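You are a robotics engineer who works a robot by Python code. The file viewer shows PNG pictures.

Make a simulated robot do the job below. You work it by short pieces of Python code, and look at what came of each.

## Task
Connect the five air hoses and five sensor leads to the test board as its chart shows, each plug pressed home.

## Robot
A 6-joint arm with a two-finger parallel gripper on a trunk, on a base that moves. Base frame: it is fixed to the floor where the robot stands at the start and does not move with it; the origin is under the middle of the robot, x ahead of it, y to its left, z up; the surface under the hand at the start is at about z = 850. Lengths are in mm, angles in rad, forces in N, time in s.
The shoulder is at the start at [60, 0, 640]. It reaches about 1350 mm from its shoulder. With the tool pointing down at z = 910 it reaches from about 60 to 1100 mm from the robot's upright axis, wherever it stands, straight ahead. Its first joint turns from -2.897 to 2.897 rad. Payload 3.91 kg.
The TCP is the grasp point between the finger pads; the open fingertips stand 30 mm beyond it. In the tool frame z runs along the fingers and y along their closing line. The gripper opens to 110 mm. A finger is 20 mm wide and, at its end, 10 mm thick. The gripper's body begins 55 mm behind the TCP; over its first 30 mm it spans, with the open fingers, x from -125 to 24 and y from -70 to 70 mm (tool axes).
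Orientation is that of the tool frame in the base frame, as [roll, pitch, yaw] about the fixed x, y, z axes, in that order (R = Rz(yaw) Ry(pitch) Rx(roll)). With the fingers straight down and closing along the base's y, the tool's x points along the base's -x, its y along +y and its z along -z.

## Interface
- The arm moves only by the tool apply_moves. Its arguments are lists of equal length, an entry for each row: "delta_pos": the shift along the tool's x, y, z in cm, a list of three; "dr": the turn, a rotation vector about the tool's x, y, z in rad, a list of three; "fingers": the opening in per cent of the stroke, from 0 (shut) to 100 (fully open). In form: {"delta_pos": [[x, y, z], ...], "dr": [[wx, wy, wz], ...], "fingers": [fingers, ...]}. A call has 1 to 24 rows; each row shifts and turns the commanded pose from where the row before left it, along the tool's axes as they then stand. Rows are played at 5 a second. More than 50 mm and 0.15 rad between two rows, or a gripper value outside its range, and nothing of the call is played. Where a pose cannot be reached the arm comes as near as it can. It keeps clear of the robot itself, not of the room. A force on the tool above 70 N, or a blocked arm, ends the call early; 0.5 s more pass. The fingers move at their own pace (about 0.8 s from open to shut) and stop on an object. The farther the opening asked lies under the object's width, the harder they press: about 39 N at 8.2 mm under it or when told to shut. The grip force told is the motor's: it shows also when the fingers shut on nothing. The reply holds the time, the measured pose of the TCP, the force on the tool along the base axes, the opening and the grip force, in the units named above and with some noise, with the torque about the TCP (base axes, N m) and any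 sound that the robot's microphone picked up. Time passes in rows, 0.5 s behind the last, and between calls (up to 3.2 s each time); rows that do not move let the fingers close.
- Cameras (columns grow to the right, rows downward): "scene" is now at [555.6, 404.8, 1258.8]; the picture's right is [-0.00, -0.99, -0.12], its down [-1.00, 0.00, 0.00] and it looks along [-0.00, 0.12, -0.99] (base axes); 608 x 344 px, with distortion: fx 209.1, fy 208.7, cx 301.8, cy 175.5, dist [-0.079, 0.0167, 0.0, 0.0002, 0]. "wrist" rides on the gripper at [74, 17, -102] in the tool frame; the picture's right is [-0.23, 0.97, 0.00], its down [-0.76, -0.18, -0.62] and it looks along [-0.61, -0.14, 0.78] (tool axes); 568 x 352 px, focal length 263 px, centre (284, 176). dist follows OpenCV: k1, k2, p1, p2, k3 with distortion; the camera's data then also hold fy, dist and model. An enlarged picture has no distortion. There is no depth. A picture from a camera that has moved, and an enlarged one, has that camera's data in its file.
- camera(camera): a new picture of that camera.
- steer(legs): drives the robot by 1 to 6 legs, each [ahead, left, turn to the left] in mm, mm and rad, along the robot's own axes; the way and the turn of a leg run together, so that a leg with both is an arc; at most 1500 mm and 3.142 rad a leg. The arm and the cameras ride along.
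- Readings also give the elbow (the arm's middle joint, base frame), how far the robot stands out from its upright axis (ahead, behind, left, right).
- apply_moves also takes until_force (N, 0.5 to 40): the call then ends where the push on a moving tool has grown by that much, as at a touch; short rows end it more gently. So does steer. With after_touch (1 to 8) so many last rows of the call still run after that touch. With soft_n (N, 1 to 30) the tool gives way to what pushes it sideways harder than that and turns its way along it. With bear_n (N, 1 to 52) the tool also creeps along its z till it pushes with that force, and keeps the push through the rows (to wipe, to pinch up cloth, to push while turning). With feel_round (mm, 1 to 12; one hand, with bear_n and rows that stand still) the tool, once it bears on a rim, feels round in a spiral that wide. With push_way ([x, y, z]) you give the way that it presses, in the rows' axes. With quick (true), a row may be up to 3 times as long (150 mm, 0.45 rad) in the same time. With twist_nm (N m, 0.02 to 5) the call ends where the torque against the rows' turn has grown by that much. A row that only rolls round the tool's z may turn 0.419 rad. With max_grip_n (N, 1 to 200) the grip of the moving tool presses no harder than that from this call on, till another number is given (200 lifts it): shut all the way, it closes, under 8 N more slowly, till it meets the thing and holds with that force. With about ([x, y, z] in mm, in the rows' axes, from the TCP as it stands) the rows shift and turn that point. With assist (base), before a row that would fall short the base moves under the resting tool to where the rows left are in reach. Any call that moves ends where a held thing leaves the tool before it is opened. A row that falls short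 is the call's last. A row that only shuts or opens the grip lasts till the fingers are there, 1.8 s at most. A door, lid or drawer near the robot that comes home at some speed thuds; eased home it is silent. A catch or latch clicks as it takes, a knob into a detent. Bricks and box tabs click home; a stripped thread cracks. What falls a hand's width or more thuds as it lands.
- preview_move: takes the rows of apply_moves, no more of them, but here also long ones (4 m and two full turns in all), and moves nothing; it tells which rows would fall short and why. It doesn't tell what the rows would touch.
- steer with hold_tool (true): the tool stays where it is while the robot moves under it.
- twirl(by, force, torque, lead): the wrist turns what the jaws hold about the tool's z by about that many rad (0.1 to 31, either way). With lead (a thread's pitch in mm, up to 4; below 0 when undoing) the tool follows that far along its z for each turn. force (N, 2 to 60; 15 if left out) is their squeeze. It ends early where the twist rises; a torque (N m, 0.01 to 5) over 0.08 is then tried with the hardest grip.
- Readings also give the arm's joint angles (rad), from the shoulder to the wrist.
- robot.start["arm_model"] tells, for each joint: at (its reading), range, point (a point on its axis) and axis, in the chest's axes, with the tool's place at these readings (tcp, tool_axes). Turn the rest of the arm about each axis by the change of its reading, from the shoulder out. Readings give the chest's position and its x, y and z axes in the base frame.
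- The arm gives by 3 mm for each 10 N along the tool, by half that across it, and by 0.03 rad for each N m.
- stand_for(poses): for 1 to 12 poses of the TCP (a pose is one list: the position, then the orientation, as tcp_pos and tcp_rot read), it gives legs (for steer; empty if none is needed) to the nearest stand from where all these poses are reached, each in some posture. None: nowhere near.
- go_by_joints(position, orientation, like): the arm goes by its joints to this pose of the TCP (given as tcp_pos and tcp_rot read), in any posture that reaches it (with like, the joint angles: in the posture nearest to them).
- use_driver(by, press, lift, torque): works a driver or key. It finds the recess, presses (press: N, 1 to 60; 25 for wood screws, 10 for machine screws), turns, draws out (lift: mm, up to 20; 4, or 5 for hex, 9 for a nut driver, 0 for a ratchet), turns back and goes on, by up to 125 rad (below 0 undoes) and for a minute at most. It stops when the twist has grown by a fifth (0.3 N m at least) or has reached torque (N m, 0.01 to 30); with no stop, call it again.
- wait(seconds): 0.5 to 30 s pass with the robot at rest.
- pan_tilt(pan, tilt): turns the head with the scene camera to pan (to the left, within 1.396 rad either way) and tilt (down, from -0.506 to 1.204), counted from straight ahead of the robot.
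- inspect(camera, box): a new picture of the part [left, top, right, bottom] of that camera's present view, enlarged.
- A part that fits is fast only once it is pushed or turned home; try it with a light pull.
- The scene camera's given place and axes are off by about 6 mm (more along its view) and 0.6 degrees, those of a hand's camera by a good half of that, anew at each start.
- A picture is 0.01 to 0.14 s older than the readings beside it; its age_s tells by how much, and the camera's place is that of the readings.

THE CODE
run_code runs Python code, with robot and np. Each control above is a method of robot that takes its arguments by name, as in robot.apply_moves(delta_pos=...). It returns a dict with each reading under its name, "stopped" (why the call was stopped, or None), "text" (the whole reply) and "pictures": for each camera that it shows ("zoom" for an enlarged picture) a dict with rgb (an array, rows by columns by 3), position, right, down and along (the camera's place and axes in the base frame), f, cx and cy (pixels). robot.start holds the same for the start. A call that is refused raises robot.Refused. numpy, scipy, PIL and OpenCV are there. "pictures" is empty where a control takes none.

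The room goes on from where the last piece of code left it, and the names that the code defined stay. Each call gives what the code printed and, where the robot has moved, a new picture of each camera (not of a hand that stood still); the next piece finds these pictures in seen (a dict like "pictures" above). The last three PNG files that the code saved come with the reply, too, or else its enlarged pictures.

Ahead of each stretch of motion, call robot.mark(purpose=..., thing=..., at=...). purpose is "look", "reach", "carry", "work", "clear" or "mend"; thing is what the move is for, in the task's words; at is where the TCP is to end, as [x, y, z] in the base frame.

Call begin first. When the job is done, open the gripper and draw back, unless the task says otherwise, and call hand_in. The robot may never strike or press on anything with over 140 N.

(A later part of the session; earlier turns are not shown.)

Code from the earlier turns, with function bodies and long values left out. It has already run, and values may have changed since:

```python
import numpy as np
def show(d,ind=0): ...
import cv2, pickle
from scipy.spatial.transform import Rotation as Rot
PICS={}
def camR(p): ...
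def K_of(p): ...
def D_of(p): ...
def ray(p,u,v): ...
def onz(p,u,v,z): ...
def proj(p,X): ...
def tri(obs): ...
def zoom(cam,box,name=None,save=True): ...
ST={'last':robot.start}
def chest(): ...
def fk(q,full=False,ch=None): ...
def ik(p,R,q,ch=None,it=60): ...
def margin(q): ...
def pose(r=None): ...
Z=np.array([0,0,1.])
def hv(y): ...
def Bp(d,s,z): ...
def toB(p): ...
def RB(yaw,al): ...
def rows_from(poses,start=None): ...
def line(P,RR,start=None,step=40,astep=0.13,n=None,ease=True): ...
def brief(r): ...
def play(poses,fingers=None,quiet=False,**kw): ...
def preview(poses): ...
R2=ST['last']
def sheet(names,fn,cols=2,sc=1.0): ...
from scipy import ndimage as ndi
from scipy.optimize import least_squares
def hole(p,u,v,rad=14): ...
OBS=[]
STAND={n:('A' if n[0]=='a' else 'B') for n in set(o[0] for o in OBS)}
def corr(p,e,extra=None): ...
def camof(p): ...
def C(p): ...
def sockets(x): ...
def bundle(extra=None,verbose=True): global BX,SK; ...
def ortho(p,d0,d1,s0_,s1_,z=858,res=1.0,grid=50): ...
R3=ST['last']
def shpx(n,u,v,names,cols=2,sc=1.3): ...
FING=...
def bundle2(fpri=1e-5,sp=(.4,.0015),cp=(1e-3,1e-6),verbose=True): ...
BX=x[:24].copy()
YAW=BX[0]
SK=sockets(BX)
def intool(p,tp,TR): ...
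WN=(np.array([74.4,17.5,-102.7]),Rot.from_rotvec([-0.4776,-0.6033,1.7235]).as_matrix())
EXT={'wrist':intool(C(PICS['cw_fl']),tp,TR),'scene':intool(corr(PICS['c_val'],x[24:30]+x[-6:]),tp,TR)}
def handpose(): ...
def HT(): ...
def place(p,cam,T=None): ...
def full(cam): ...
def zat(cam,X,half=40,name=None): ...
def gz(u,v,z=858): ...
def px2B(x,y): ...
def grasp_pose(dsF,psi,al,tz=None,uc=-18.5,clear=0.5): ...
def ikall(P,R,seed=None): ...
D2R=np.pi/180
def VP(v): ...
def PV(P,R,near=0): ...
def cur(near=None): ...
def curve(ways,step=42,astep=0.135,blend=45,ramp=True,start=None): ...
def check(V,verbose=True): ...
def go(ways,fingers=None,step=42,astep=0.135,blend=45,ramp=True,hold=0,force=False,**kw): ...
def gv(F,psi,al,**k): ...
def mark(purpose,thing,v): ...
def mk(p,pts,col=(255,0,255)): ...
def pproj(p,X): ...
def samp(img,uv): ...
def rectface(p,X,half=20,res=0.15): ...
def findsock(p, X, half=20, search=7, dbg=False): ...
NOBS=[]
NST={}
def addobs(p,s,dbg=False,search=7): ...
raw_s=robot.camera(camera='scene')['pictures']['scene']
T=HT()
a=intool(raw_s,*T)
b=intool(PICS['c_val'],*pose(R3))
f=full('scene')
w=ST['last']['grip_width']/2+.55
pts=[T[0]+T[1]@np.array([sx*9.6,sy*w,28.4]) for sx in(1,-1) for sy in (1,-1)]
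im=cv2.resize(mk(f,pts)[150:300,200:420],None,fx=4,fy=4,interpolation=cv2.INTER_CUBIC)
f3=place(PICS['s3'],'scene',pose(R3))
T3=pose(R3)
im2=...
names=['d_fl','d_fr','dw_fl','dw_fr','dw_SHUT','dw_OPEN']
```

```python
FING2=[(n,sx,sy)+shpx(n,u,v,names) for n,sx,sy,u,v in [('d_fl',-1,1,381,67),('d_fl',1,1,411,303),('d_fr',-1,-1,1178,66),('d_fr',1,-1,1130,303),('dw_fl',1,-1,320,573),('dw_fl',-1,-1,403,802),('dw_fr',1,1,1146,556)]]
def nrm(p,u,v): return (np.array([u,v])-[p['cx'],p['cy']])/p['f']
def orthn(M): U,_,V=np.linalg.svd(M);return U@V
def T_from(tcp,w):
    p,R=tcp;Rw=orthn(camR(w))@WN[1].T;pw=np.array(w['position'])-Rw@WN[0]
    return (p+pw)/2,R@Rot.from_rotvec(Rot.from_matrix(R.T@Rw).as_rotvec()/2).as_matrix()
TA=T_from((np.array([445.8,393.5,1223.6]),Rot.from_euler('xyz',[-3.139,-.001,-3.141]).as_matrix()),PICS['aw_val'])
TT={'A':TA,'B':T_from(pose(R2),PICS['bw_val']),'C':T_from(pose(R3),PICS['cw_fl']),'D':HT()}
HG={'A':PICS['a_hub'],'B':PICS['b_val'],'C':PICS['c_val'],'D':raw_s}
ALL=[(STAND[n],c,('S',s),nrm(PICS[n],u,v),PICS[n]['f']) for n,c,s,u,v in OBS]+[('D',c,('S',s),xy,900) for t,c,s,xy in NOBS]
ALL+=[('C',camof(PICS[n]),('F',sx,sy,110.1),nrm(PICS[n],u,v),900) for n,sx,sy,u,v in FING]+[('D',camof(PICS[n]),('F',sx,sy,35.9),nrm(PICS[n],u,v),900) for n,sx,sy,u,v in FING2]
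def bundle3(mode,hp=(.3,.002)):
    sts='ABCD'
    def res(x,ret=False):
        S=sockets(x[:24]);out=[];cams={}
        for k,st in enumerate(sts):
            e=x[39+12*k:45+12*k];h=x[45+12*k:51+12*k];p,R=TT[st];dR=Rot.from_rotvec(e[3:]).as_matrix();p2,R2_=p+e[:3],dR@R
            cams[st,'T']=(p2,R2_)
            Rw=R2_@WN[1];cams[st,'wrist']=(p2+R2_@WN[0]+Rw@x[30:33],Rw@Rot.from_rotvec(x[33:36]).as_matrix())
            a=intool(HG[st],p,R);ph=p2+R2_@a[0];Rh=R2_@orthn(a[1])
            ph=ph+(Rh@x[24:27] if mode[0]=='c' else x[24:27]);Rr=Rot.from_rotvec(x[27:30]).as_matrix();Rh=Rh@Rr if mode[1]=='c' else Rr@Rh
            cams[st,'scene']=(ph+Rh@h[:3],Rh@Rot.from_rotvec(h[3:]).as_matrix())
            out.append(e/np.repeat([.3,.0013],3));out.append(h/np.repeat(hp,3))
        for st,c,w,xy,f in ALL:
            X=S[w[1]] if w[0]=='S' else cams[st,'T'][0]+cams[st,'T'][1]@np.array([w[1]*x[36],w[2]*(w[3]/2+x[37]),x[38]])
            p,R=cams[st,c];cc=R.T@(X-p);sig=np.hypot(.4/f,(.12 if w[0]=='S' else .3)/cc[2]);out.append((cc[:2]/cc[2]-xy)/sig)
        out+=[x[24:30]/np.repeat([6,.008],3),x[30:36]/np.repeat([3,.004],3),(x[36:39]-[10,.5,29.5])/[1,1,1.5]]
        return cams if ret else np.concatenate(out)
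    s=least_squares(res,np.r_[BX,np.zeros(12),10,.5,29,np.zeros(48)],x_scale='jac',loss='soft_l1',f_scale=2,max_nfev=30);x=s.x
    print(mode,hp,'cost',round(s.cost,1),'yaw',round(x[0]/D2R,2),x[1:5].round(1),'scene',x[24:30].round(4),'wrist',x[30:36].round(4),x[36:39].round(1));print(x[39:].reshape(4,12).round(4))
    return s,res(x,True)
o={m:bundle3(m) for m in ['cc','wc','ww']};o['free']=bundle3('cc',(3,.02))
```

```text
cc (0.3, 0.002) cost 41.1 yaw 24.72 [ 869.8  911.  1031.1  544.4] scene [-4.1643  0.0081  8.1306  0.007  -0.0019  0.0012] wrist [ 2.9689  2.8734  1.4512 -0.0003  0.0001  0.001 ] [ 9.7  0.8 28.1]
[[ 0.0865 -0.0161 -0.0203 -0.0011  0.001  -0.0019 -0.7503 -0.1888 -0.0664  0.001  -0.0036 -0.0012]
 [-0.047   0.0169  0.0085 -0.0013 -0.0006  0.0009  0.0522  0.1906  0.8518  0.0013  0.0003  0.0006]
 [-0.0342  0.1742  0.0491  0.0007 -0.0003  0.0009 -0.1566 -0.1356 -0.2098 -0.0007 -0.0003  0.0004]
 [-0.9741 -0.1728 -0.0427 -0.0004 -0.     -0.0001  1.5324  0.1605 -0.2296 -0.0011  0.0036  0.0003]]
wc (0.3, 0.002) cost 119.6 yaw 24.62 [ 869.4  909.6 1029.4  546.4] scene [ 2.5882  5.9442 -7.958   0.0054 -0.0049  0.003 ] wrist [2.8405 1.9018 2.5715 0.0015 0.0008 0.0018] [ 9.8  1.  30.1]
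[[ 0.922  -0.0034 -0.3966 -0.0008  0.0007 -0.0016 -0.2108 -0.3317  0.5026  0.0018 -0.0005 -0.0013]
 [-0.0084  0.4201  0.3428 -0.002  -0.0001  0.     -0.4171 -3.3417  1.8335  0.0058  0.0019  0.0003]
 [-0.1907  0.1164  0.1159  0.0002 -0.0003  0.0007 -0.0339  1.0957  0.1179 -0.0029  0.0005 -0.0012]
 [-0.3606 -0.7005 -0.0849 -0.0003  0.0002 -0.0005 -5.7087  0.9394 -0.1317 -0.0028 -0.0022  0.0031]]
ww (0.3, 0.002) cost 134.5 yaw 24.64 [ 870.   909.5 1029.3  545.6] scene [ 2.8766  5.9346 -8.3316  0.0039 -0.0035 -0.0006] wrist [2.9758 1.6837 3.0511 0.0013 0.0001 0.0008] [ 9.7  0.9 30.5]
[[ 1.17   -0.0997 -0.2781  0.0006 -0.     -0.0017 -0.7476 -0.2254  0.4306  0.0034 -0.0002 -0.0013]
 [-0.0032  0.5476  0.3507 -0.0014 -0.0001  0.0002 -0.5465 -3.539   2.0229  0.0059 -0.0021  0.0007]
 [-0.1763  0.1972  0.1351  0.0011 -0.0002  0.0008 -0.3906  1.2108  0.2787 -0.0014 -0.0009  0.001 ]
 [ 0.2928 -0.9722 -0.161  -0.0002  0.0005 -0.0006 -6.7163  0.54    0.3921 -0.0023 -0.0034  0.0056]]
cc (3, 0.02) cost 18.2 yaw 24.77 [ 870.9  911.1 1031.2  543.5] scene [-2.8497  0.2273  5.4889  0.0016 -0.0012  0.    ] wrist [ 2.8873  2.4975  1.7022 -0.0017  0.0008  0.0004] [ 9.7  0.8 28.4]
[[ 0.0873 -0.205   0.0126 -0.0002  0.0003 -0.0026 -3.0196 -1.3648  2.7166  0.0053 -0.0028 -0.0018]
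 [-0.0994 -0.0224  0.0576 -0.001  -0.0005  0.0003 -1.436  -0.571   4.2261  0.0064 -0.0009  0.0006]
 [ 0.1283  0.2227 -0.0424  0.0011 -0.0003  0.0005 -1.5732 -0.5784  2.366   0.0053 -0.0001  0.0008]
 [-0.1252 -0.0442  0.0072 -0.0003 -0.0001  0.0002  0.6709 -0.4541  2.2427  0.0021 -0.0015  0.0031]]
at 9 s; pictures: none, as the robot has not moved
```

```python
s,cams=o['free'];BX=s.x[:24].copy();YAW=BX[0];SK=sockets(BX);FG=s.x[36:39].copy()
p,R=cams['D','T']
for c in ['scene','wrist']: EXT[c]=(R.T@(cams['D',c][0]-p),R.T@cams['D',c][1])
print(EXT,BX)
names=['d_p','dw_p'];a=place(PICS['d_p'],'scene');b=place(PICS['dw_p'],'wrist')
# body colour outline fit
def plug_outline(F,ax,c,rb,Lb,n=10):
    # points on the two straight outline edges and on the outer arcs of both ends
    out=[]
    v=c-F;v=v-ax*(v@ax);rho=np.linalg.norm(v);e1=v/rho;e2=np.cross(ax,e1);th=np.arccos(rb/rho)
    for sg in (1,-1):
        nn=np.cos(th)*e1+sg*np.sin(th)*e2
        for u in np.linspace(-Lb+2,-2,n): out.append((F+ax*u+nn*rb,ax,'side'))
    return out
tip,e=tri([(a,*shpx('d_p',333,82,names)),(b,*shpx('dw_p',1258,263,names))]);print('tip',toB(tip).round(1),e)
tail,e=tri([(a,*shpx('d_p',430,420,names)),(b,*shpx('dw_p',1008,28,names))]);print('tail',toB(tail).round(1),e,np.linalg.norm(tip-tail))
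zz=(tip[2]+tail[2])/2
def g(u,v,z=zz): return toB(onz(a,*shpx('d_p',u,v,names),z))
print('front',g(336,229),g(410,210),'rear',g(376,378),g(454,357),'pin',g(337,147),g(364,141))
```

```text
{'wrist': (array([  70.80828238,   19.62630565, -102.923171  ]), array([[-0.22728853, -0.76051423, -0.60824176],
       [ 0.97382745, -0.17758491, -0.141858  ],
       [-0.00012953, -0.62456522,  0.78097264]])), 'scene': (array([-52.63980053,   3.3280151 , -28.62686241]), array([[ 0.00430682,  0.85899021,  0.5119739 ],
       [-0.99995912, -0.00037127,  0.00903477],
       [ 0.00795086, -0.51199188,  0.85895349]]))} [   0.43223415  870.93986225  911.10266448 1031.22284364  543.54740214  487.3750124   431.2657384   375.18601415  319.09578386   82.68144369   26.51598273
  -29.65205089  -85.83779921 -141.9666406   579.78750625  523.60735653  434.47556605  378.4096598   291.09243075  118.66926615   62.51676384  -24.73949336
 -112.01932809 -168.17932296]
tip [783.8 564.3 859.4] [0.2, 0.2]
tail [791.1 498.2 859.5] [0.2, 0.2] 66.50971982793551
front [779.94026361 534.3671167  859.432703  ] [794.49624165 535.58800563 859.432703  ] rear [782.79049059 506.71615256 859.432703  ] [797.23898983 507.87021013 859.432703  ] pin [782.68164616 550.42826889 859.432703  ] [788.14048567 550.74548233 859.432703  ]
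at 9 s; pictures: none, as the robot has not moved
```

```python
TZ=852.;PR=7.3
def sync(): 
    p,R=HT();ST['cmd']=(p.copy(),R.copy())
def gv2(F,psi_plug,psi,al,uc=-17.5,clear=0.3,zax=None):
    # F: d, s of the body's front; the grasp is centred on the body, with the hand heading psi
    a=al*D2R;zax=TZ+PR if zax is None else zax
    zt=max(TZ+FG[2]*np.cos(a)+FG[0]*np.sin(a)+clear,zax+FG[2]*np.cos(a)+FG[0]*np.sin(a)-8.5);dh=zt-zax
    t=(dh-FG[0]*np.sin(a))/np.cos(a);u1=t*np.sin(a)-FG[0]*np.cos(a)
    t2=(FG[2]*np.cos(a)-dh)/np.sin(a);u2=FG[2]*np.sin(a)+min(t2,FG[0])*np.cos(a)
    um=(u1+u2)/2;uc=min(uc,um-3.5-(FG[2]*np.sin(a)+FG[0]*np.cos(a)))
    e=lambda x:np.array([np.cos(x*D2R),np.sin(x*D2R)])
    c=np.array(F[:2])+e(psi_plug)*uc-e(psi)*um
    return np.r_[c,zt,psi,al,0]
sync();g=gv2((787.2,535.3),96.3,86,50);print(g,cur())
r=go([g+[0,0,9,0,0,0]],step=22)
sync()
r=go([g+[0,0,-5,0,0,0]],step=1.5,ramp=False,until_force=2.0)
```

```text
[788.12542182 503.67754101 877.99458615  86.          50.           0.        ] [782.74279357 494.28689887 942.94417233  80.12049372  50.05567457  -0.17555007]
rows 4 margin 1.06 jump 0.05 err 0.0 q [-0.91  0.41  1.51  0.95  0.93 -1.51]
t 11.1 tcpB [787.  505.1 884.5] err [-1.2  1.4 -2.5] rerr [0.004 0.003 0.002] F(B) [-0.2 -0.5  1.1] M [0.01, -0.01, -0.02] w 35.9 0.1 q [-0.909, 0.407, 0.0, 1.515, 0.951, 0.927, -1.51] stop None
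   > joints allow a turn about the tool's z of: [4.363, -1.396]
rows 9 margin 1.04 jump 0.01 err 0.0 q [-0.91  0.42  1.52  0.97  0.92 -1.53]
t 13.5 tcpB [789.5 501.6 876.2] err [ 1.4 -2.1  3.2] rerr [0.004 0.001 0.002] F(B) [-0.3 -0.2  0.7] M [0.01, 0.02, 0.0] w 35.9 0.2 q [-0.908, 0.41, 0.0, 1.525, 0.96, 0.922, -1.525] stop stopped in row 9: the force on the tool changed by as much as was asked; the commanded pose now lies on the row's line, as far along as the tool got
   > joints allow a turn about the tool's z of: [4.538, -1.396]
   > stopped in row 9: the force on the tool changed by as much as was asked; the commanded pose now lies on the row's line, as far along as the tool got
at 13 s; pictures: scene, wrist
```

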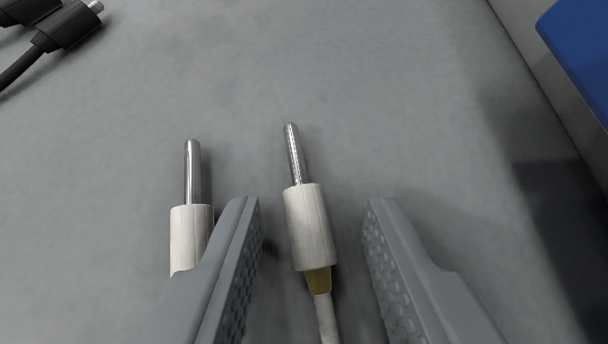

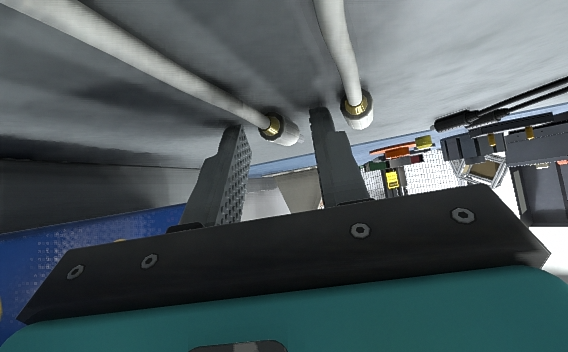

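```python
rr=robot.camera(camera='wrist');print(rr['text'],[k for k in rr])
w=rr['pictures']['wrist'];Rw=orthn(camR(w))@WN[1].T;pw=np.array(w['position'])-Rw@WN[0];print(PV(pw,Rw,86).round(2),PV(*pose(),86).round(2))
T=HT();Fp=Bp(787.2,535.3,858)
a=zat('scene',Fp,38,'e_p');b=zat('wrist',Fp-hv(YAW+86*D2R)*15,22,'ew_p')
w=ST['last']['grip_width']/2+FG[1];fc=[T[0]+T[1]@np.array([sx*FG[0],sy*w,FG[2]]) for sx in(1,-1) for sy in (1,-1)]
names=['e_p','ew_p'];sheet([mk(a,fc),mk(b,fc)],'sh.png',2,1.3)
```

```text
taken ['stopped', 'text', 'taken', 'pictures']
[786.5  502.07 877.2   85.85  49.99  -0.1 ] [789.53 501.6  876.2   85.72  49.96  -0.06]
at 13 s; pictures: sh.png
```

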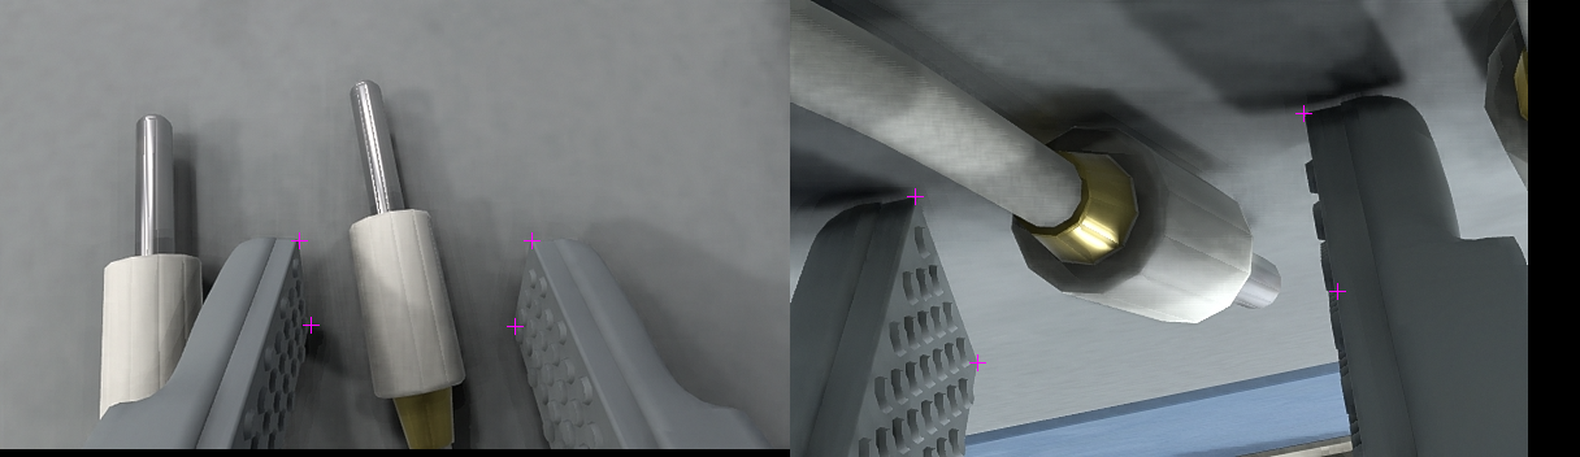

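```python
HN=(np.array([-56.7,1.25,-35.0]),None)
def handpose():
    w=robot.camera(camera='wrist')['pictures']['wrist'];Rw=orthn(camR(w))@WN[1].T;pw=np.array(w['position'])-Rw@WN[0]
    ST['T']=(pw,Rw);ST['Tt']=ST['last']['time_s'];ST['ncall']=NC[0];return ST['T']
NC=[0]
def fresh(): return handpose()
fresh();sync();c=cur();print(c)
r=play([VP(c+[0.5,0,-0.6,0,0,0])]*2,[0,0])
r=play([ST['cmd']],[0])
mark('carry','white air hose, first plug to V3',[837,431,930])
r=go([c+[-25,-8,45,-8,0,0]],step=25)
```

```text
[786.50425378 502.06901665 877.19673502  85.85095127  49.99421044  -0.09849839]
t 14.2 tcpB [789.6 501.  876.3] err [ 2.6 -1.1 -0.3] rerr [ 0.    -0.001  0.003] F(B) [-0.2  1.4  2.6] M [0.15, 0.04, 0.04] w 13.1 38.9 q [-0.906, 0.41, 0.0, 1.525, 0.963, 0.923, -1.527] stop None
   > joints allow a turn about the tool's z of: [4.538, -1.396]
t 14.5 tcpB [788.4 500.4 877.3] err [ 1.4 -1.6  0.7] rerr [ 0.    -0.001  0.003] F(B) [-0.4  1.5  2.2] M [0.08, 0.02, 0.0] w 13.1 38.9 q [-0.906, 0.41, 0.0, 1.525, 0.965, 0.923, -1.529] stop None
   > mean force: [-0.55, 0.6, 2.96]
   > joints allow a turn about the tool's z of: [4.538, -1.396]
rows 4 margin 0.99 jump 0.06 err 0.0 q [-0.93  0.32  1.58  0.92  0.82 -1.37]
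t 15.7 tcpB [763.2 493.3 922.9] err [ 1.7 -0.8  0.7] rerr [-0.01  -0.     0.001] F(B) [-0.4 -0.1  0.4] M [0.01, 0.03, 0.0] w 13.6 39.1 q [-0.927, 0.321, 0.0, 1.571, 0.915, 0.836, -1.367] stop None
   > joints allow a turn about the tool's z of: [4.363, -1.571]
at 16 s; pictures: scene, wrist
```

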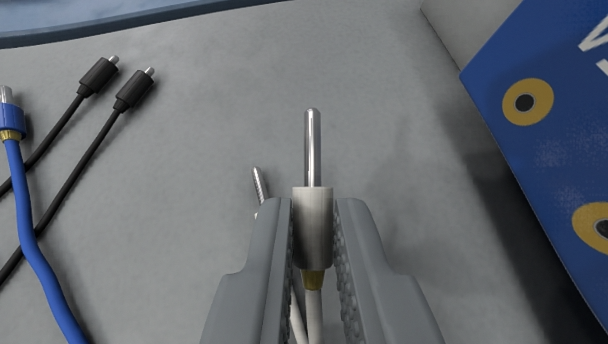

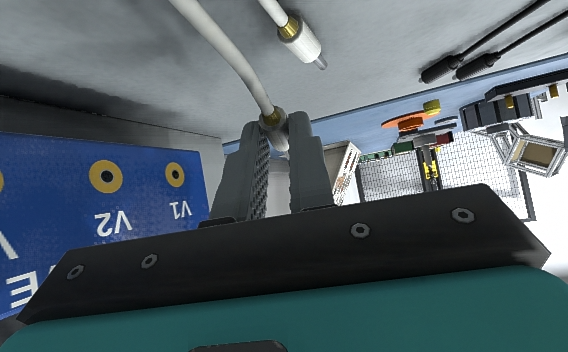

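```python
T=fresh();print(PV(*T,80).round(2),PV(*pose(),80).round(2))
def tl(T,x): return T[0]+T[1]@np.array(x,float)
def plugaxis(al): a=al*D2R;return np.array([-np.cos(a),0,np.sin(a)]),np.array([-np.sin(a),0,-np.cos(a)])
ax,up=plugaxis(50);Ft=ax*32.5-up*18.5
a=zat('scene',tl(T,Ft-ax*2),36,'f_p');b=zat('wrist',tl(T,Ft-ax*20),16,'fw_p')
w=ST['last']['grip_width']/2+FG[1];fc=[tl(T,[sx*FG[0],sy*w,FG[2]]) for sx in(1,-1) for sy in (1,-1)]
names=['f_p','fw_p'];sheet([mk(a,fc),mk(b,fc)],'sh.png',2,1.5)
for cam,s in [('scene','V1'),('wrist','V1'),('wrist','V2'),('scene','V2')]: print(cam,s,addobs(zat(cam,SK[s],22),s,True))
```

```text
[762.64 493.71 923.24  78.26  49.98   0.35] [763.21 493.25 922.9   78.26  50.02   0.32]
94 {'hole': (array([-0.79,  1.57]), np.float64(3.78), np.float64(1.0)), 'ring': (array([-0.72,  1.27]), np.float64(10.21), np.float64(1.0))}
scene V1 (array([ 0.71536015, -1.27422375]), np.float64(1.0))
126 {'hole': (array([-1.97,  0.67]), np.float64(3.74), np.float64(1.0)), 'ring': (array([-1.59,  0.57]), np.float64(10.17), np.float64(1.0))}
wrist V1 (array([ 1.59224541, -0.57338077]), np.float64(1.0))
109 {'hole': (array([-1.45,  0.72]), np.float64(3.75), np.float64(1.0)), 'ring': (array([-1.22,  0.66]), np.float64(10.2), np.float64(1.0))}
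wrist V2 (array([ 1.22057092, -0.66205836]), np.float64(1.0))
65 {'hole': (array([-0.95,  3.11]), np.float64(2.04), np.float64(0.6)), 'ring': (array([-0.59,  2.68]), np.float64(8.87), np.float64(0.37))}
scene V2 (array([ 0.95415015, -3.11093051]), np.float64(0.6))
at 16 s; pictures: sh.png
```

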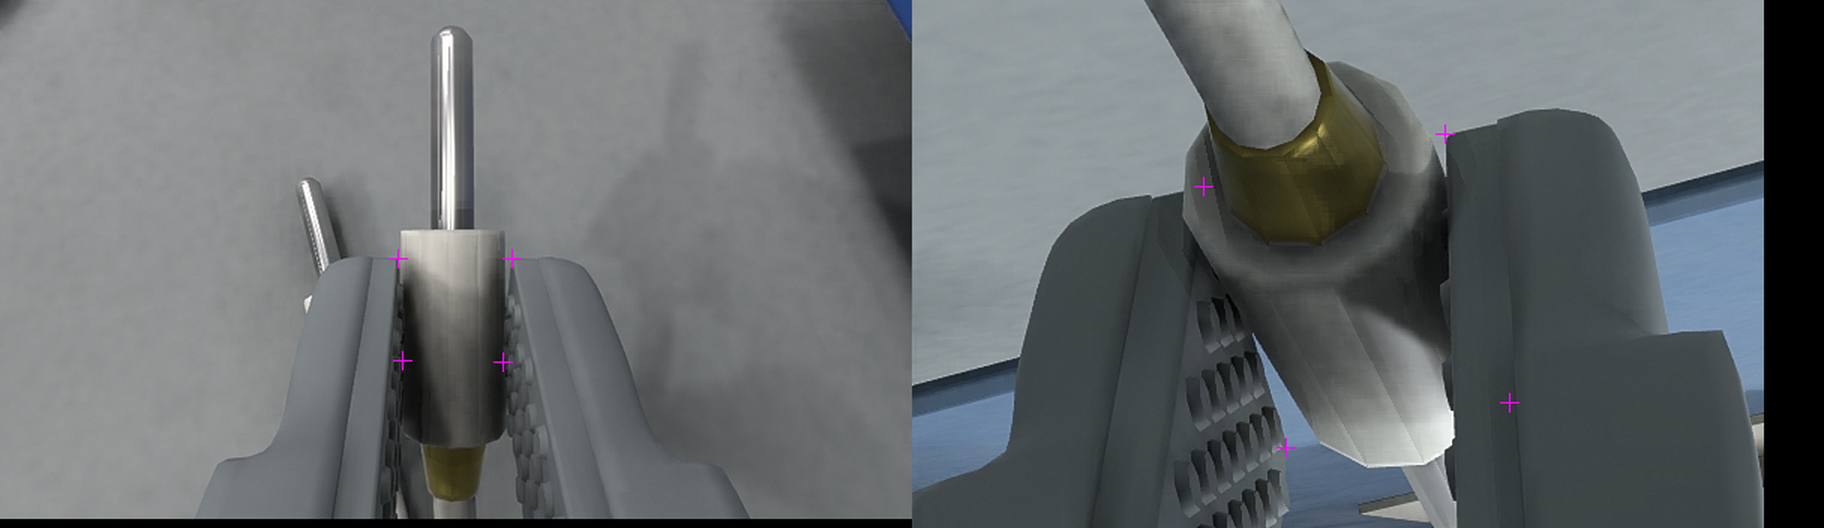

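```python
NOBS=[o for o in NOBS if not (o[0]==ST['Tt'] and o[1]=='scene' and o[2]=='V2')]
DIM={'hose':dict(rb=7.35,Lb=28.,rp=2.75,Lp=28.5,Lc=8.),'sens':dict(rb=7.35,Lb=28.,rp=2.75,Lp=9.,Lc=8.)}
def model_pts(F,ax,c,D):
    P=[];Tg=[];W=[]
    v=c-F;uc=v@ax;v=v-ax*uc;rho=np.linalg.norm(v);e1=v/rho;e2=np.cross(ax,e1);rb,Lb,rp,Lp=D['rb'],D['Lb'],D['rp'],D['Lp']
    for r,us in [(rb,np.linspace(-Lb+1.5,-1.5,14)),(rp,np.linspace(1.5,Lp-3,14 if Lp>15 else 7))]:
        th=np.arccos(min(1,r/rho))
        for sg in (1,-1):
            for u in us: P.append(F+ax*u+(np.cos(th)*e1+sg*np.sin(th)*e2)*r);Tg.append(ax);W.append(1.)
    for u,sg in [(0,1),(-Lb,-1)]:
        facing=(uc-u)*sg>0
        for t in (np.linspace(100,260,15) if facing else np.linspace(-70,70,15))*D2R:
            P.append(F+ax*(u-sg*.12)+(np.cos(t)*e1+np.sin(t)*e2)*(rb-.15));Tg.append(-np.sin(t)*e1+np.cos(t)*e2);W.append(1.)
    S=F+ax*(Lp-rp);w=c-S;w/=np.linalg.norm(w);a1=ax-w*(ax@w);a1/=np.linalg.norm(a1);a2=np.cross(w,a1)
    for t in np.linspace(-50,50,11)*D2R: P.append(S+rp*(np.cos(t)*a1+np.sin(t)*a2));Tg.append(-np.sin(t)*a1+np.cos(t)*a2);W.append(1.)
    return np.array(P),np.array(Tg)
def visible(P,F,ax,c,D,T,width):
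    d=c-P;L=np.linalg.norm(d,axis=1);d/=L[:,None];ts=np.arange(1.0,70,.7);Q=P[:,None]+d[:,None]*ts[None,:,None]
    u=(Q-F)@ax;r=np.linalg.norm(Q-F-u[...,None]*ax,axis=2);Lb=D['Lb']
    rad=np.where(u>D['Lp']-2,0,np.where(u>0,D['rp']-.3,np.where(u>-Lb,D['rb']-.45,np.where(u>-Lb-8,5.3+(u+Lb)*.2,np.where(u>-Lb-40,4.,0)))))
    hid=(r<rad).any(1);q=(Q-T[0])@T[1];y=np.abs(q[...,1])-width/2
    hid|=((np.abs(q[...,0])<10.5)&(q[...,2]<29.5)&(y>0.0)&(y<np.where(q[...,2]>8,11,16))).any(1)
    return ~hid
def axis_of(base,e):
    b2=np.cross(Z,base);b2/=np.linalg.norm(b2);b3=np.cross(base,b2);a=base+b2*e[0]+b3*e[1];return a/np.linalg.norm(a)
def fitplug(pics,F,ax,kind,ranges=(2.5,1.5,.8,.5,.4),prior=(3,3,3,.1,.1),freedim=False,show=None):
    D=dict(DIM[kind]);keys=['rb','Lb','rp','Lp'];x=np.zeros(9);F0=np.array(F,float);ax0=ax/np.linalg.norm(ax);wd=ST['last']['grip_width']
    b2=np.cross(Z,ax0);b2/=np.linalg.norm(b2);Bm=np.array([ax0,b2,np.cross(ax0,b2)]).T
    def unpack(x):
        d=dict(D)
        for k,v in zip(keys,x[5:]): d[k]=D[k]+v
        return F0+Bm@x[:3],axis_of(ax0,x[3:5]),d
    ims=[ndi.gaussian_filter(p['rgb'].astype(float),(1,1,0)) for p in pics]
    for rg in ranges:
        f,a,d=unpack(x);M=[]
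        for p,im in zip(pics,ims):
            c=p['position'];P,Tg=model_pts(f,a,c,d);vis=visible(P,f,a,c,d,p['T'],p.get('w',wd));uv=pproj(p,P);t2=pproj(p,P+Tg*.1)-uv;t2/=np.linalg.norm(t2,axis=1)[:,None];n2=np.c_[-t2[:,1],t2[:,0]]
            sc=p['f']/((P-c)@p['along']);k=np.linspace(-1,1,61);pts=uv[:,None]+n2[:,None]*(k[None,:,None]*(rg*sc+2)[:,None,None])
            gp=samp(im,pts+n2[:,None]*.8)-samp(im,pts-n2[:,None]*.8);gm=np.linalg.norm(gp,axis=2);bad=np.isnan(gm).any(1);gm=np.nan_to_num(gm)
            gs=np.sqrt(gm)*np.exp(-.5*(k/.9)**2);pk=np.zeros_like(gm,bool);pk[:,1:-1]=(gm[:,1:-1]>=gm[:,2:])&(gm[:,1:-1]>=gm[:,:-2]);j=(gs*pk).argmax(1);ii=np.arange(len(P))
            ok=vis&~bad&(gm[ii,j]>5)&pk[ii,j];M.append((ok,pts[ii,j],n2,sc,vis&~bad))
        def res(x):
            f,a,d=unpack(x);out=[]
            for p,(ok,E,n2,sc,_) in zip(pics,M):
                uv=pproj(p,model_pts(f,a,p['position'],d)[0]);out.append((((uv-E)*n2).sum(1)/sc)[ok]/max(.15,rg/4))
            return np.concatenate(out+[x[:5]/prior,x[5:]/(1 if freedim else 1e-3)])
        s=least_squares(res,x,loss='cauchy',x_scale=[1,1,1,.03,.03]+[1 if freedim else 1e-3]*4);x=s.x
    f,a,d=unpack(x);good=np.sum(np.abs(s.fun[:-9])<1.7)/max(1,sum(m[4].sum() for m in M))
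    if show is not None:
        for p,(ok,E,n2,sc,vis) in zip(pics,M):
            im=p['rgb'].copy();uv=pproj(p,model_pts(f,a,p['position'],d)[0])
            for q,o in zip(uv[vis],ok[vis]): cv2.circle(im,(int(round(q[0]*8)),int(round(q[1]*8))),10,(255,0,255) if o else (0,255,255),-1,cv2.LINE_AA,3)
            show.append(im)
    return f,a,d,good
def descr(f,a): return 'F %s head %.1f pitch %.1f'%(toB(f).round(2),(np.arctan2(a[1],a[0])-YAW)/D2R,np.arcsin(a[2])/D2R)
sh=[]
TD=cams['D','T'];pa=[place(PICS['d_p'],'scene',TD),place(PICS['dw_p'],'wrist',TD)]
for p in pa:p['w']=35.9
f,a_,d,gd=fitplug(pa,Bp(787.2,535.3,859),hv(YAW+96.3*D2R),'hose',freedim=True,show=sh);print(descr(f,a_),d,gd)
f,a_,d,gd=fitplug([a,b],tl(T,Ft),T[1]@ax,'hose',freedim=True,show=sh);print(descr(f,a_),d,gd,(T[1].T@(f-T[0])).round(2),(T[1].T@a_).round(3))
sheet(sh,'sh.png',2,1.3)
```

```text
F [786.79 535.05 859.08] head 96.3 pitch 1.5 {'rb': np.float64(7.337585895944208), 'Lb': np.float64(28.166676077110246), 'rp': np.float64(0.7958837225056308), 'Lp': np.float64(29.07671816284229), 'Lc': 8.0} 0.8728323699421965
F [768.87 526.44 907.95] head 79.0 pitch 15.2 {'rb': np.float64(7.469699725332394), 'Lb': np.float64(27.897173134940534), 'rp': np.float64(0.8558969118094064), 'Lp': np.float64(23.41057175879848), 'Lc': 8.0} 0.8349514563106796 [-9.71  0.46 35.35] [-0.821  0.014  0.57 ]
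at 16 s; pictures: sh.png
```

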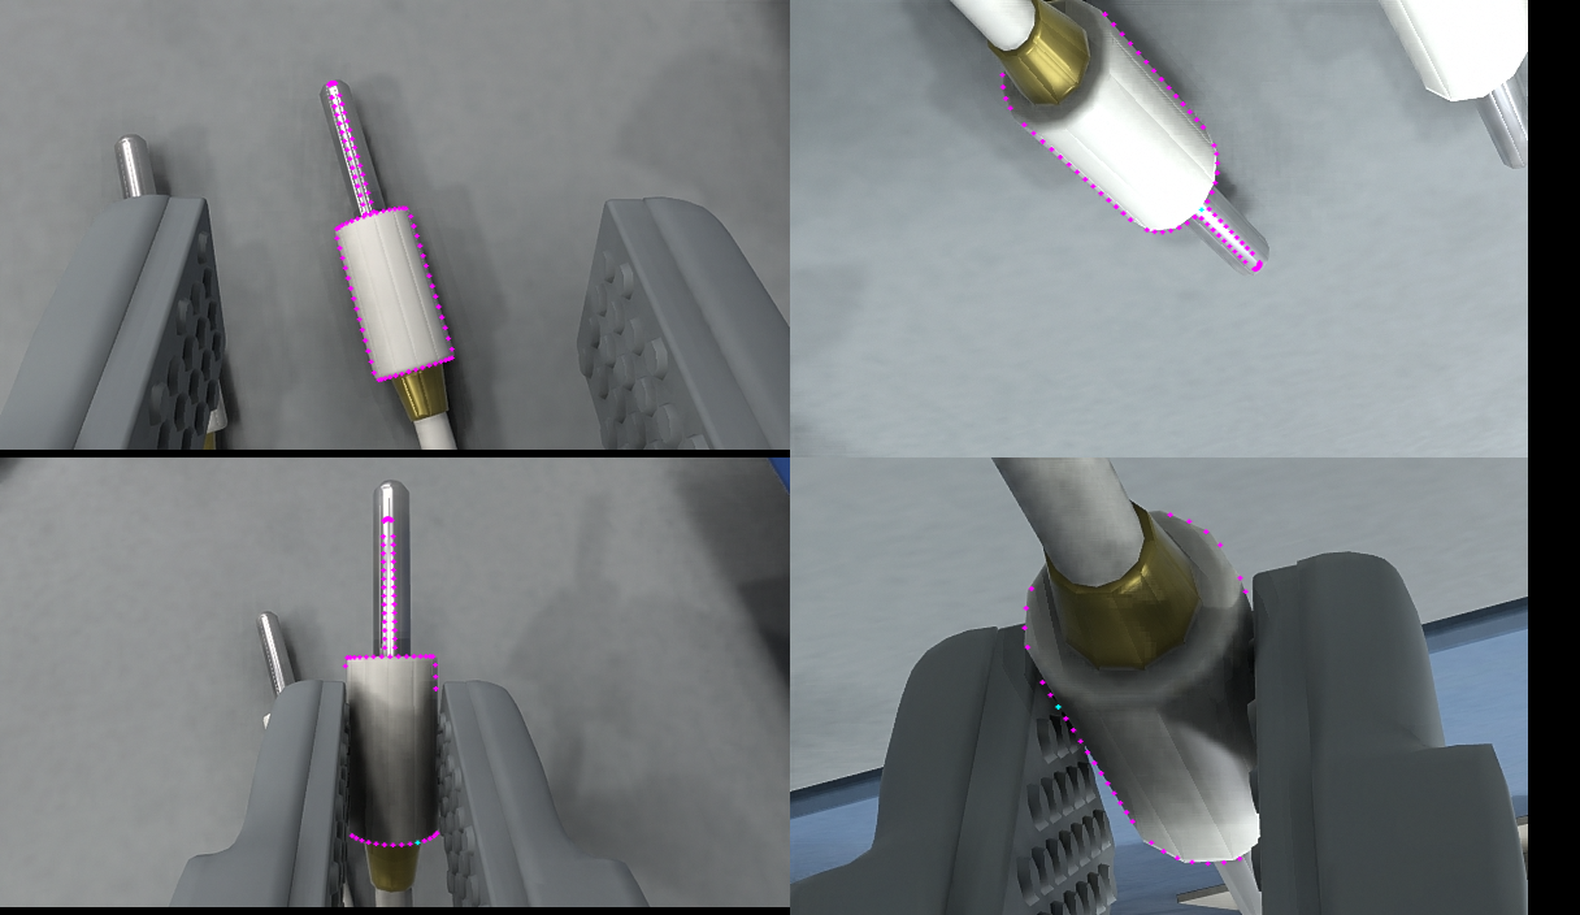

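```python
_mp=model_pts
USEPIN=[False]
def model_pts(F,ax,c,D):
    P,Tg=_mp(F,ax,c,D)
    if USEPIN[0]: return P,Tg
    n=14 if D['Lp']>15 else 7;keep=np.ones(len(P),bool);keep[28:28+2*n]=False;keep[-11:]=False
    return P[keep],Tg[keep]
def drawplug(p,f,a,kind):
    im=p['rgb'].copy();uv=pproj(p,_mp(f,a,p['position'],DIM[kind])[0])
    for q in uv: cv2.circle(im,(int(round(q[0]*8)),int(round(q[1]*8))),8,(255,0,255),-1,cv2.LINE_AA,3)
    return im
DIM['hose'].update(rb=7.38,Lb=28.,Lp=28.)
DIM['sens'].update(rb=7.38)
f,a_,d,gd=fitplug([a,b],tl(T,Ft),T[1]@ax,'hose',prior=(4,3,4,.1,.3));print(descr(f,a_),gd,(T[1].T@(f-T[0])).round(2),(T[1].T@a_).round(3))
ims=[drawplug(a,f,a_,'hose'),drawplug(b,f,a_,'hose')]
Te=PICS['e_p']['T'];pe=[PICS['e_p'],PICS['ew_p']]
for p in pe:p['w']=35.9
f2,a2,d,gd=fitplug(pe,Bp(788.5,535.3,858),hv(YAW+96.3*D2R),'hose');print(descr(f2,a2),gd,(Te[1].T@(f2-Te[0])).round(2),(Te[1].T@a2).round(3))
ims+=[drawplug(p,f2,a2,'hose') for p in pe]
sheet(ims,'sh.png',2,1.3)
```

```text
F [769.14 526.4  907.94] head 78.3 pitch 15.5 0.921875 [-9.72  0.19 35.36] [-0.824  0.002  0.566]
F [786.4  535.15 858.18] head 96.0 pitch -0.0 0.9174311926605505 [-7.12  4.09 37.26] [-0.632  0.178  0.754]
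at 16 s; pictures: sh.png
```

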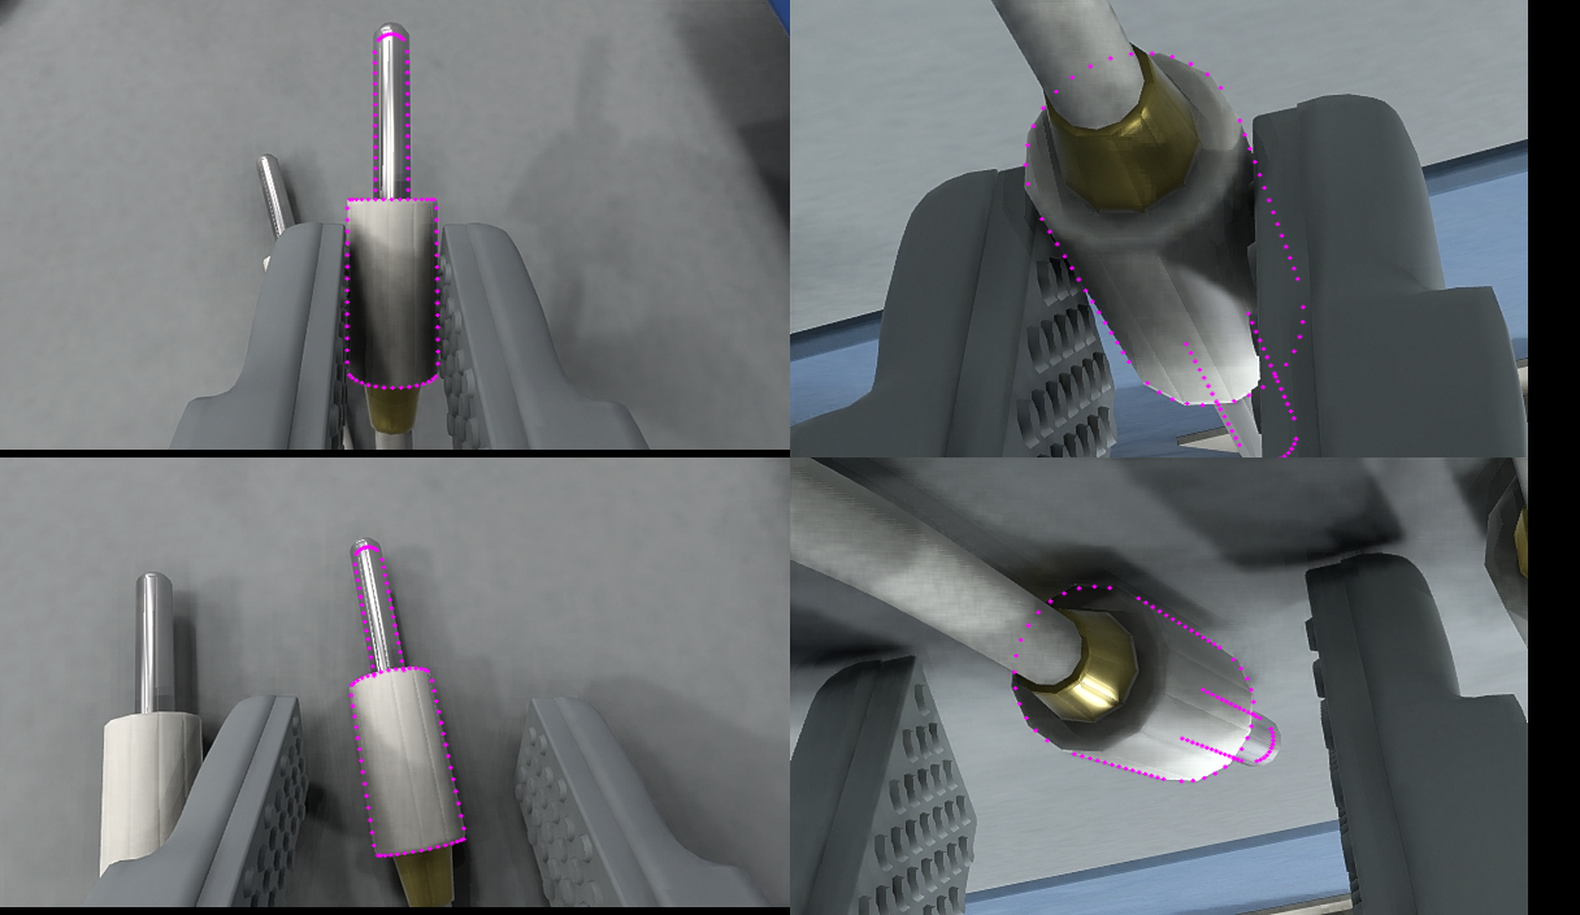

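```python
DIM['hose'].update(Lp=30.,rp=3.)
HOLD={}
def inhand(kind,show=True,prior=(4,2,4,.06,.35),extra=None):
    T=fresh();Ft,at=HOLD['F'],HOLD['a']
    a=zat('scene',tl(T,Ft-at*(2 if kind=='hose' else 10)),38 if kind=='hose' else 30);b=zat('wrist',tl(T,Ft-at*18),17)
    best=None;piv=Ft-at*12
    for dp in (0,12,-12,25):
        at2=Rot.from_rotvec([0,-dp*D2R,0]).apply(at)
        f,ax,d,gd=fitplug([a,b],tl(T,piv+at2*12),T[1]@at2,kind,prior=prior)
        if best is None or gd>best[2]: best=(f,ax,gd)
        if gd>.85: break
    f,ax,gd=best;HOLD['F']=T[1].T@(f-T[0]);HOLD['a']=T[1].T@ax;HOLD['kind']=kind
    print('held:',descr(f,ax),'fit',round(gd,2),'tool',HOLD['F'].round(2),'slant',round(np.degrees(np.arctan2(HOLD['a'][2],-HOLD['a'][0])),1),'side',round(np.degrees(HOLD['a'][1]),1),'tip',toB(f+ax*DIM[kind]['Lp']).round(2))
    ims=[drawplug(a,f,ax,kind),drawplug(b,f,ax,kind)]
    if show: sheet(ims+(extra or []),'sh.png',2)
    return ims
HOLD['F']=T[1].T@(f-T[0]);HOLD['a']=T[1].T@a_
r=robot.wait(seconds=1.5);ST['last']=r;brief(r)
_=inhand('hose',show=False)
```

```text
t 17.2 tcpB [763.3 493.3 923.3] err [ 1.8 -0.7  1.1] rerr [-0.01  -0.     0.001] F(B) [-0.9  0.1 -0.1] M [0.02, -0.01, -0.01] w 13.6 39.0 q [-0.927, 0.321, 0.0, 1.571, 0.915, 0.836, -1.367] stop None
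   > mean force: [0.05, 0.09, -0.35]
held: F [769.1  526.56 908.29] head 78.3 pitch 15.6 fit 0.95 tool [-9.72  0.18 35.39] slant 34.5 side 0.1 tip [774.99 554.86 916.34]
at 17 s; pictures: scene, wrist, 110_zoom.png, 112_zoom.png
```

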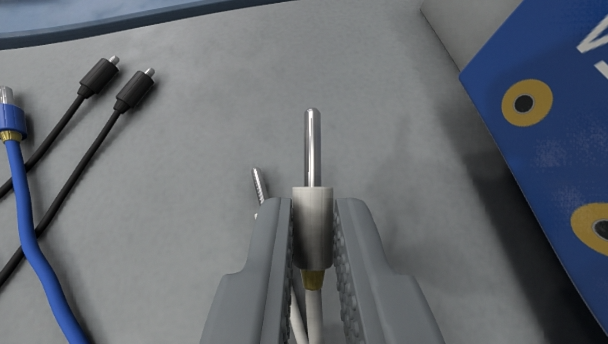

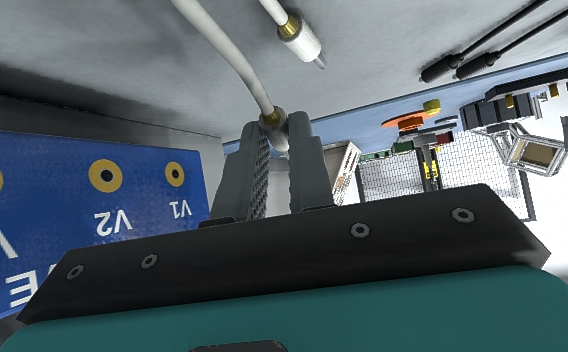

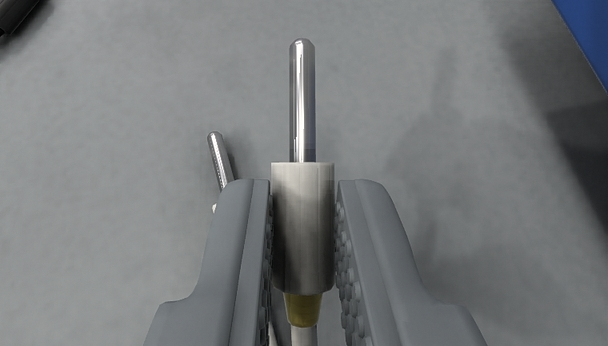

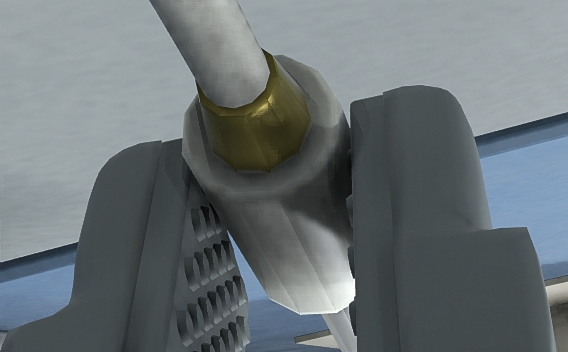

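```python
def tool_for(tipB,pitch=0,head=0):
    # TCP as a way point that puts the held plug's tip at tipB (board axes), its axis square to the face
    a=HOLD['a'];al=np.degrees(np.arctan2(a[2],-a[0]))+pitch;psi=head-np.degrees(np.arcsin(a[1]))
    R=RB(YAW+psi*D2R,al*D2R);P=Bp(*tipB)-R@(HOLD['F']+a*DIM[HOLD['kind']]['Lp'])
    return np.r_[toB(P),psi,al,0]
def SB(s): return toB(SK[s])
fresh();sync();v=tool_for(SB('V3')+[-14,0,0]);print(v)
mark('carry','white air hose, first plug to V3',v+[44,0,0,0,0,0])
r=go([[768,445,942,22,39,0],v],step=35,astep=.12)
print(r['stands out'],r['tcp_pos'],r['tcp_rot'])
```

```text
[798.90607488 431.1340032  934.78321605  -0.09285064  34.45033375   0.        ]
rows 14 margin 0.93 jump 0.24 err 0.0001 q [-1.06  0.32  1.48 -0.45  0.88  0.84]
t 20.5 tcpB [800.7 430.6 933.7] err [ 1.8 -0.6 -1.1] rerr [-0.002  0.     0.006] F(B) [-0.2  0.2 -0.9] M [-0.03, 0.03, 0.03] w 13.6 39.1 q [-1.059, 0.318, 0.0, 1.487, -0.449, 0.876, 0.845] stop None
   > joints allow a turn about the tool's z of: [2.094, -3.84]
[600.0, 305.0, 773.0, 305.0] [546.7, 726.4, 933.7] [3.136, 0.601, -2.718]
at 20 s; pictures: scene, wrist
```

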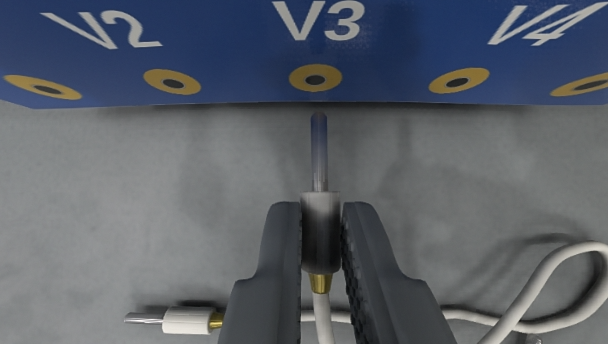

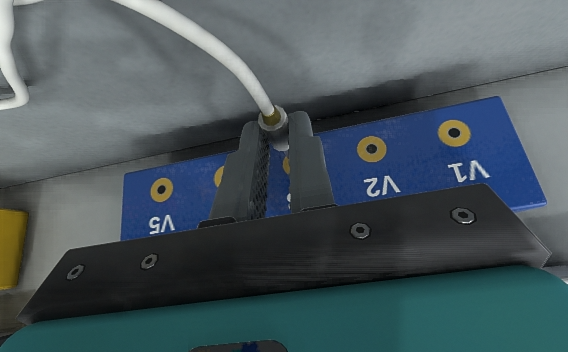

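```python
ref=PICS['f_p'];Tr=ref['T'];wr=13.6
Lf=[(394,259),(378,259),(366,258),(350,258),(335,264),(320,285),(310,315),(298,360),(287,410),(275,445),(250,459),(222,462)]
Rf=[(517,259),(533,258),(545,258),(562,258),(582,266),(596,290),(610,330),(625,385),(640,435),(660,460),(690,464),(718,465)]
imr=ndi.gaussian_filter(ref['rgb'].astype(float),(1,1,0));FE=[]
for poly in (Lf,Rf):
    pp=(np.array(poly)+.5)/1.5-.5;Ls=np.r_[0,np.cumsum(np.linalg.norm(np.diff(pp,axis=0),axis=1))]
    def at(t): return np.array([np.interp(t,Ls,pp[:,0]),np.interp(t,Ls,pp[:,1])])
    for t in np.r_[np.arange(1,36,3),np.arange(38,Ls[-1]-2,7)]:
        q=at(t);tg=at(t+3)-at(t-3);tg/=np.linalg.norm(tg);n=np.array([-tg[1],tg[0]]);k=np.linspace(-2.5,2.5,21);pts=q+k[:,None]*n
        gm=np.linalg.norm(samp(imr,pts+n*.8)-samp(imr,pts-n*.8),axis=1);j=gm.argmax()
        if j in(0,20) or gm[j]<5: continue
        X=[]
        for e in (pts[j],pts[j]+tg):
            o_,d_=ray(ref,*e);o_=Tr[1].T@(o_-Tr[0]);d_=Tr[1].T@d_;X.append(o_+d_*(-9-o_[0])/d_[0])
        tg3=X[1]-X[0];FE.append((X[0]-[0,np.sign(X[0][1])*wr/2,0],tg3/np.linalg.norm(tg3),np.sign(X[0][1])))
print(len(FE))
EXT0={k:(v[0].copy(),v[1].copy()) for k,v in EXT.items()}
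def edge_search(im,uv,n2,rng,thr=4):
    k=np.linspace(-1,1,61);pts=uv[:,None]+n2[:,None]*(k[None,:,None]*rng)
    gm=np.linalg.norm(samp(im,pts+n2[:,None]*.8)-samp(im,pts-n2[:,None]*.8),axis=2);bad=np.isnan(gm).any(1);gm=np.nan_to_num(gm)
    pk=np.zeros_like(gm,bool);pk[:,1:-1]=(gm[:,1:-1]>=gm[:,2:])&(gm[:,1:-1]>=gm[:,:-2]);j=(np.sqrt(gm)*np.exp(-.5*(k/.9)**2)*pk).argmax(1);ii=np.arange(len(uv))
    return ~bad&(gm[ii,j]>thr)&pk[ii,j],pts[ii,j]
def finger_edges():
    # edge points of the fingers in the head camera: (tool point, normalised pixel, normal)
    T=HT();EXT['scene']=EXT0['scene'];w=ST['last']['grip_width'];p=zat('scene',tl(T,[-9,1,20]),max(17,(w/2+19)/1.7))
    X=np.array([x+[0,sg*w/2,0] for x,t,sg in FE]);Tg=np.array([t for x,t,sg in FE]);uv=pproj(p,T[0]+X@T[1].T);t2=pproj(p,T[0]+(X+.1*Tg)@T[1].T)-uv;t2/=np.linalg.norm(t2,axis=1)[:,None];n2=np.c_[-t2[:,1],t2[:,0]]
    im=ndi.gaussian_filter(p['rgb'].astype(float),(1,1,0));sc=p['f']/66;best=None
    gx=np.stack([ndi.sobel(im[...,k],1) for k in range(3)],-1);gy=np.stack([ndi.sobel(im[...,k],0) for k in range(3)],-1)
    sh=np.stack(np.meshgrid(np.arange(-4.5,4.5,.12),np.arange(-3,3,.12)),-1).reshape(-1,2)*sc;pts=uv[None]+sh[:,None]
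    g=np.nan_to_num(np.linalg.norm(samp(gx,pts)*n2[:,:1]+samp(gy,pts)*n2[:,1:],axis=2));s0_=sh[np.sqrt(np.minimum(g,80)).sum(1).argmax()]
    ok,E=edge_search(im,uv+s0_,n2,3.5)
    return X[ok],(E[ok]-[p['cx'],p['cy']])/p['f'],n2[ok],s0_/sc,p
def solve_stand(socks_head,socks_wrist,verbose=True,keep=True):
    T=fresh();X,E,n2,s0_,pf=finger_edges();obs=[]
    def head(e): return EXT0['scene'][0]+EXT0['scene'][1]@e[:3],EXT0['scene'][1]@Rot.from_rotvec(e[3:]).as_matrix()
    EXT['scene']=head(np.r_[-s0_,0,0,0,0])
    for cam,ss in (('scene',socks_head),('wrist',socks_wrist)):
        f=full(cam);H,W=f['rgb'].shape[:2]
        for s in ss:
            uv=proj(f,SK[s])[0]
            if (SK[s]-f['position'])@f['along']<15 or not(8<uv[0]<W-8 and 5<uv[1]<H-5): continue
            p=zat(cam,SK[s],20);px,off,q=findsock(p,SK[s])
            if q>.5 and np.abs(off).max()<6.5: obs.append((cam,s,nrm(p,*px),p['f']))
    def res(x):
        R=Rot.from_rotvec(x[3:6]).as_matrix()@T[1];p=T[0]+x[:3];ex={'wrist':EXT['wrist'],'scene':head(x[6:12])};out=[]
        for cam,s,xy,f in obs:
            c=ex[cam][1].T@(R.T@(SK[s]-p)-ex[cam][0]);out.append((c[:2]/c[2]-xy)*c[2]/.15)
        c=(X-ex['scene'][0])@ex['scene'][1];out.append(((c[:,:2]/c[:,2:]-E)*n2).sum(1)*c[:,2]/.35)
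        return np.concatenate(out+[x[:6]/np.repeat([1.5,.002],3),x[6:]/[2.5,2.5,1,.01,.01,.006]])
    s=least_squares(res,np.r_[np.zeros(6),-s0_,0,0,0,0],loss='soft_l1',x_scale=np.tile(np.repeat([1,.005],3),2));x=s.x
    EXT['scene']=head(x[6:]);ST['Traw']=T;ST['Tb']=(T[0]+x[:3],Rot.from_rotvec(x[3:6]).as_matrix()@T[1])
    if keep and obs: SOBS.append((T,obs,X,E,n2))
    if verbose: print('stand: dT',toB(x[:3]).round(2),x[3:6].round(4),'head',x[6:].round(4),'edges',len(X),'res',[(c[0]+s_,s.fun[2*i:2*i+2].round(1).tolist()) for i,(c,s_,_,_) in enumerate(obs)])
    return x
SOBS=[]
VS=['V1','V2','V3','V4','V5']
x=solve_stand(VS,VS+['X1'])
ST['T']=ST['Tb']
_f=fresh
def inhand(kind,show=True,prior=(4,2,4,.06,.35),extra=None):
    T=HT();Ft,at=HOLD['F'],HOLD['a']
    a=zat('scene',tl(T,Ft+at*(4 if kind=='hose' else -6)),46 if kind=='hose' else 34);b=zat('wrist',tl(T,Ft-at*18),17)
    best=None;piv=Ft-at*12
    for dp in (0,12,-12,25):
        at2=Rot.from_rotvec([0,-dp*D2R,0]).apply(at)
        f,ax,d,gd=fitplug([a,b],tl(T,piv+at2*12),T[1]@at2,kind,prior=prior)
        if best is None or gd>best[2]: best=(f,ax,gd)
        if gd>.85: break
    f,ax,gd=best;HOLD['F']=T[1].T@(f-T[0]);HOLD['a']=T[1].T@ax;HOLD['kind']=kind;HOLD['fit']=gd
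    print('held:',descr(f,ax),'fit',round(gd,2),'tool',HOLD['F'].round(2),'slant',round(np.degrees(np.arctan2(HOLD['a'][2],-HOLD['a'][0])),1),'side',round(np.degrees(HOLD['a'][1]),1),'tip',toB(f+ax*DIM[kind]['Lp']).round(2))
    ims=[drawplug(a,f,ax,kind),drawplug(b,f,ax,kind)]
    if show: sheet(ims+(extra or []),'sh.png',2)
    return ims
_=inhand('hose');print(SB('V3'),PV(*HT()))
```

```text
44
stand: dT [ 0.58 -1.37  0.02] [-0.0002 -0.0001  0.0008] head [-2.8806 -1.3234 -0.1021  0.0013  0.0004 -0.0015] edges 30 res [('sV1', [-0.2, 0.2]), ('sV2', [0.0, 0.2]), ('sV3', [-0.2, 0.2]), ('sV4', [0.3, 0.0]), ('sV5', [0.0, 0.2]), ('wV1', [-0.6, 0.1]), ('wV2', [-0.2, 0.1]), ('wV5', [1.3, -0.0])]
held: F [828.58 430.03 909.88] head 0.8 pitch 0.6 fit 0.92 tool [-9.67  0.43 35.47] slant 33.9 side 1.0 tip [858.58 430.44 910.17]
[870.93986225 431.2657384  911.10266448] [800.53678624 429.58228549 933.65200221  -0.2161574   34.46144062   0.28111183]
at 20 s; pictures: sh.png
```

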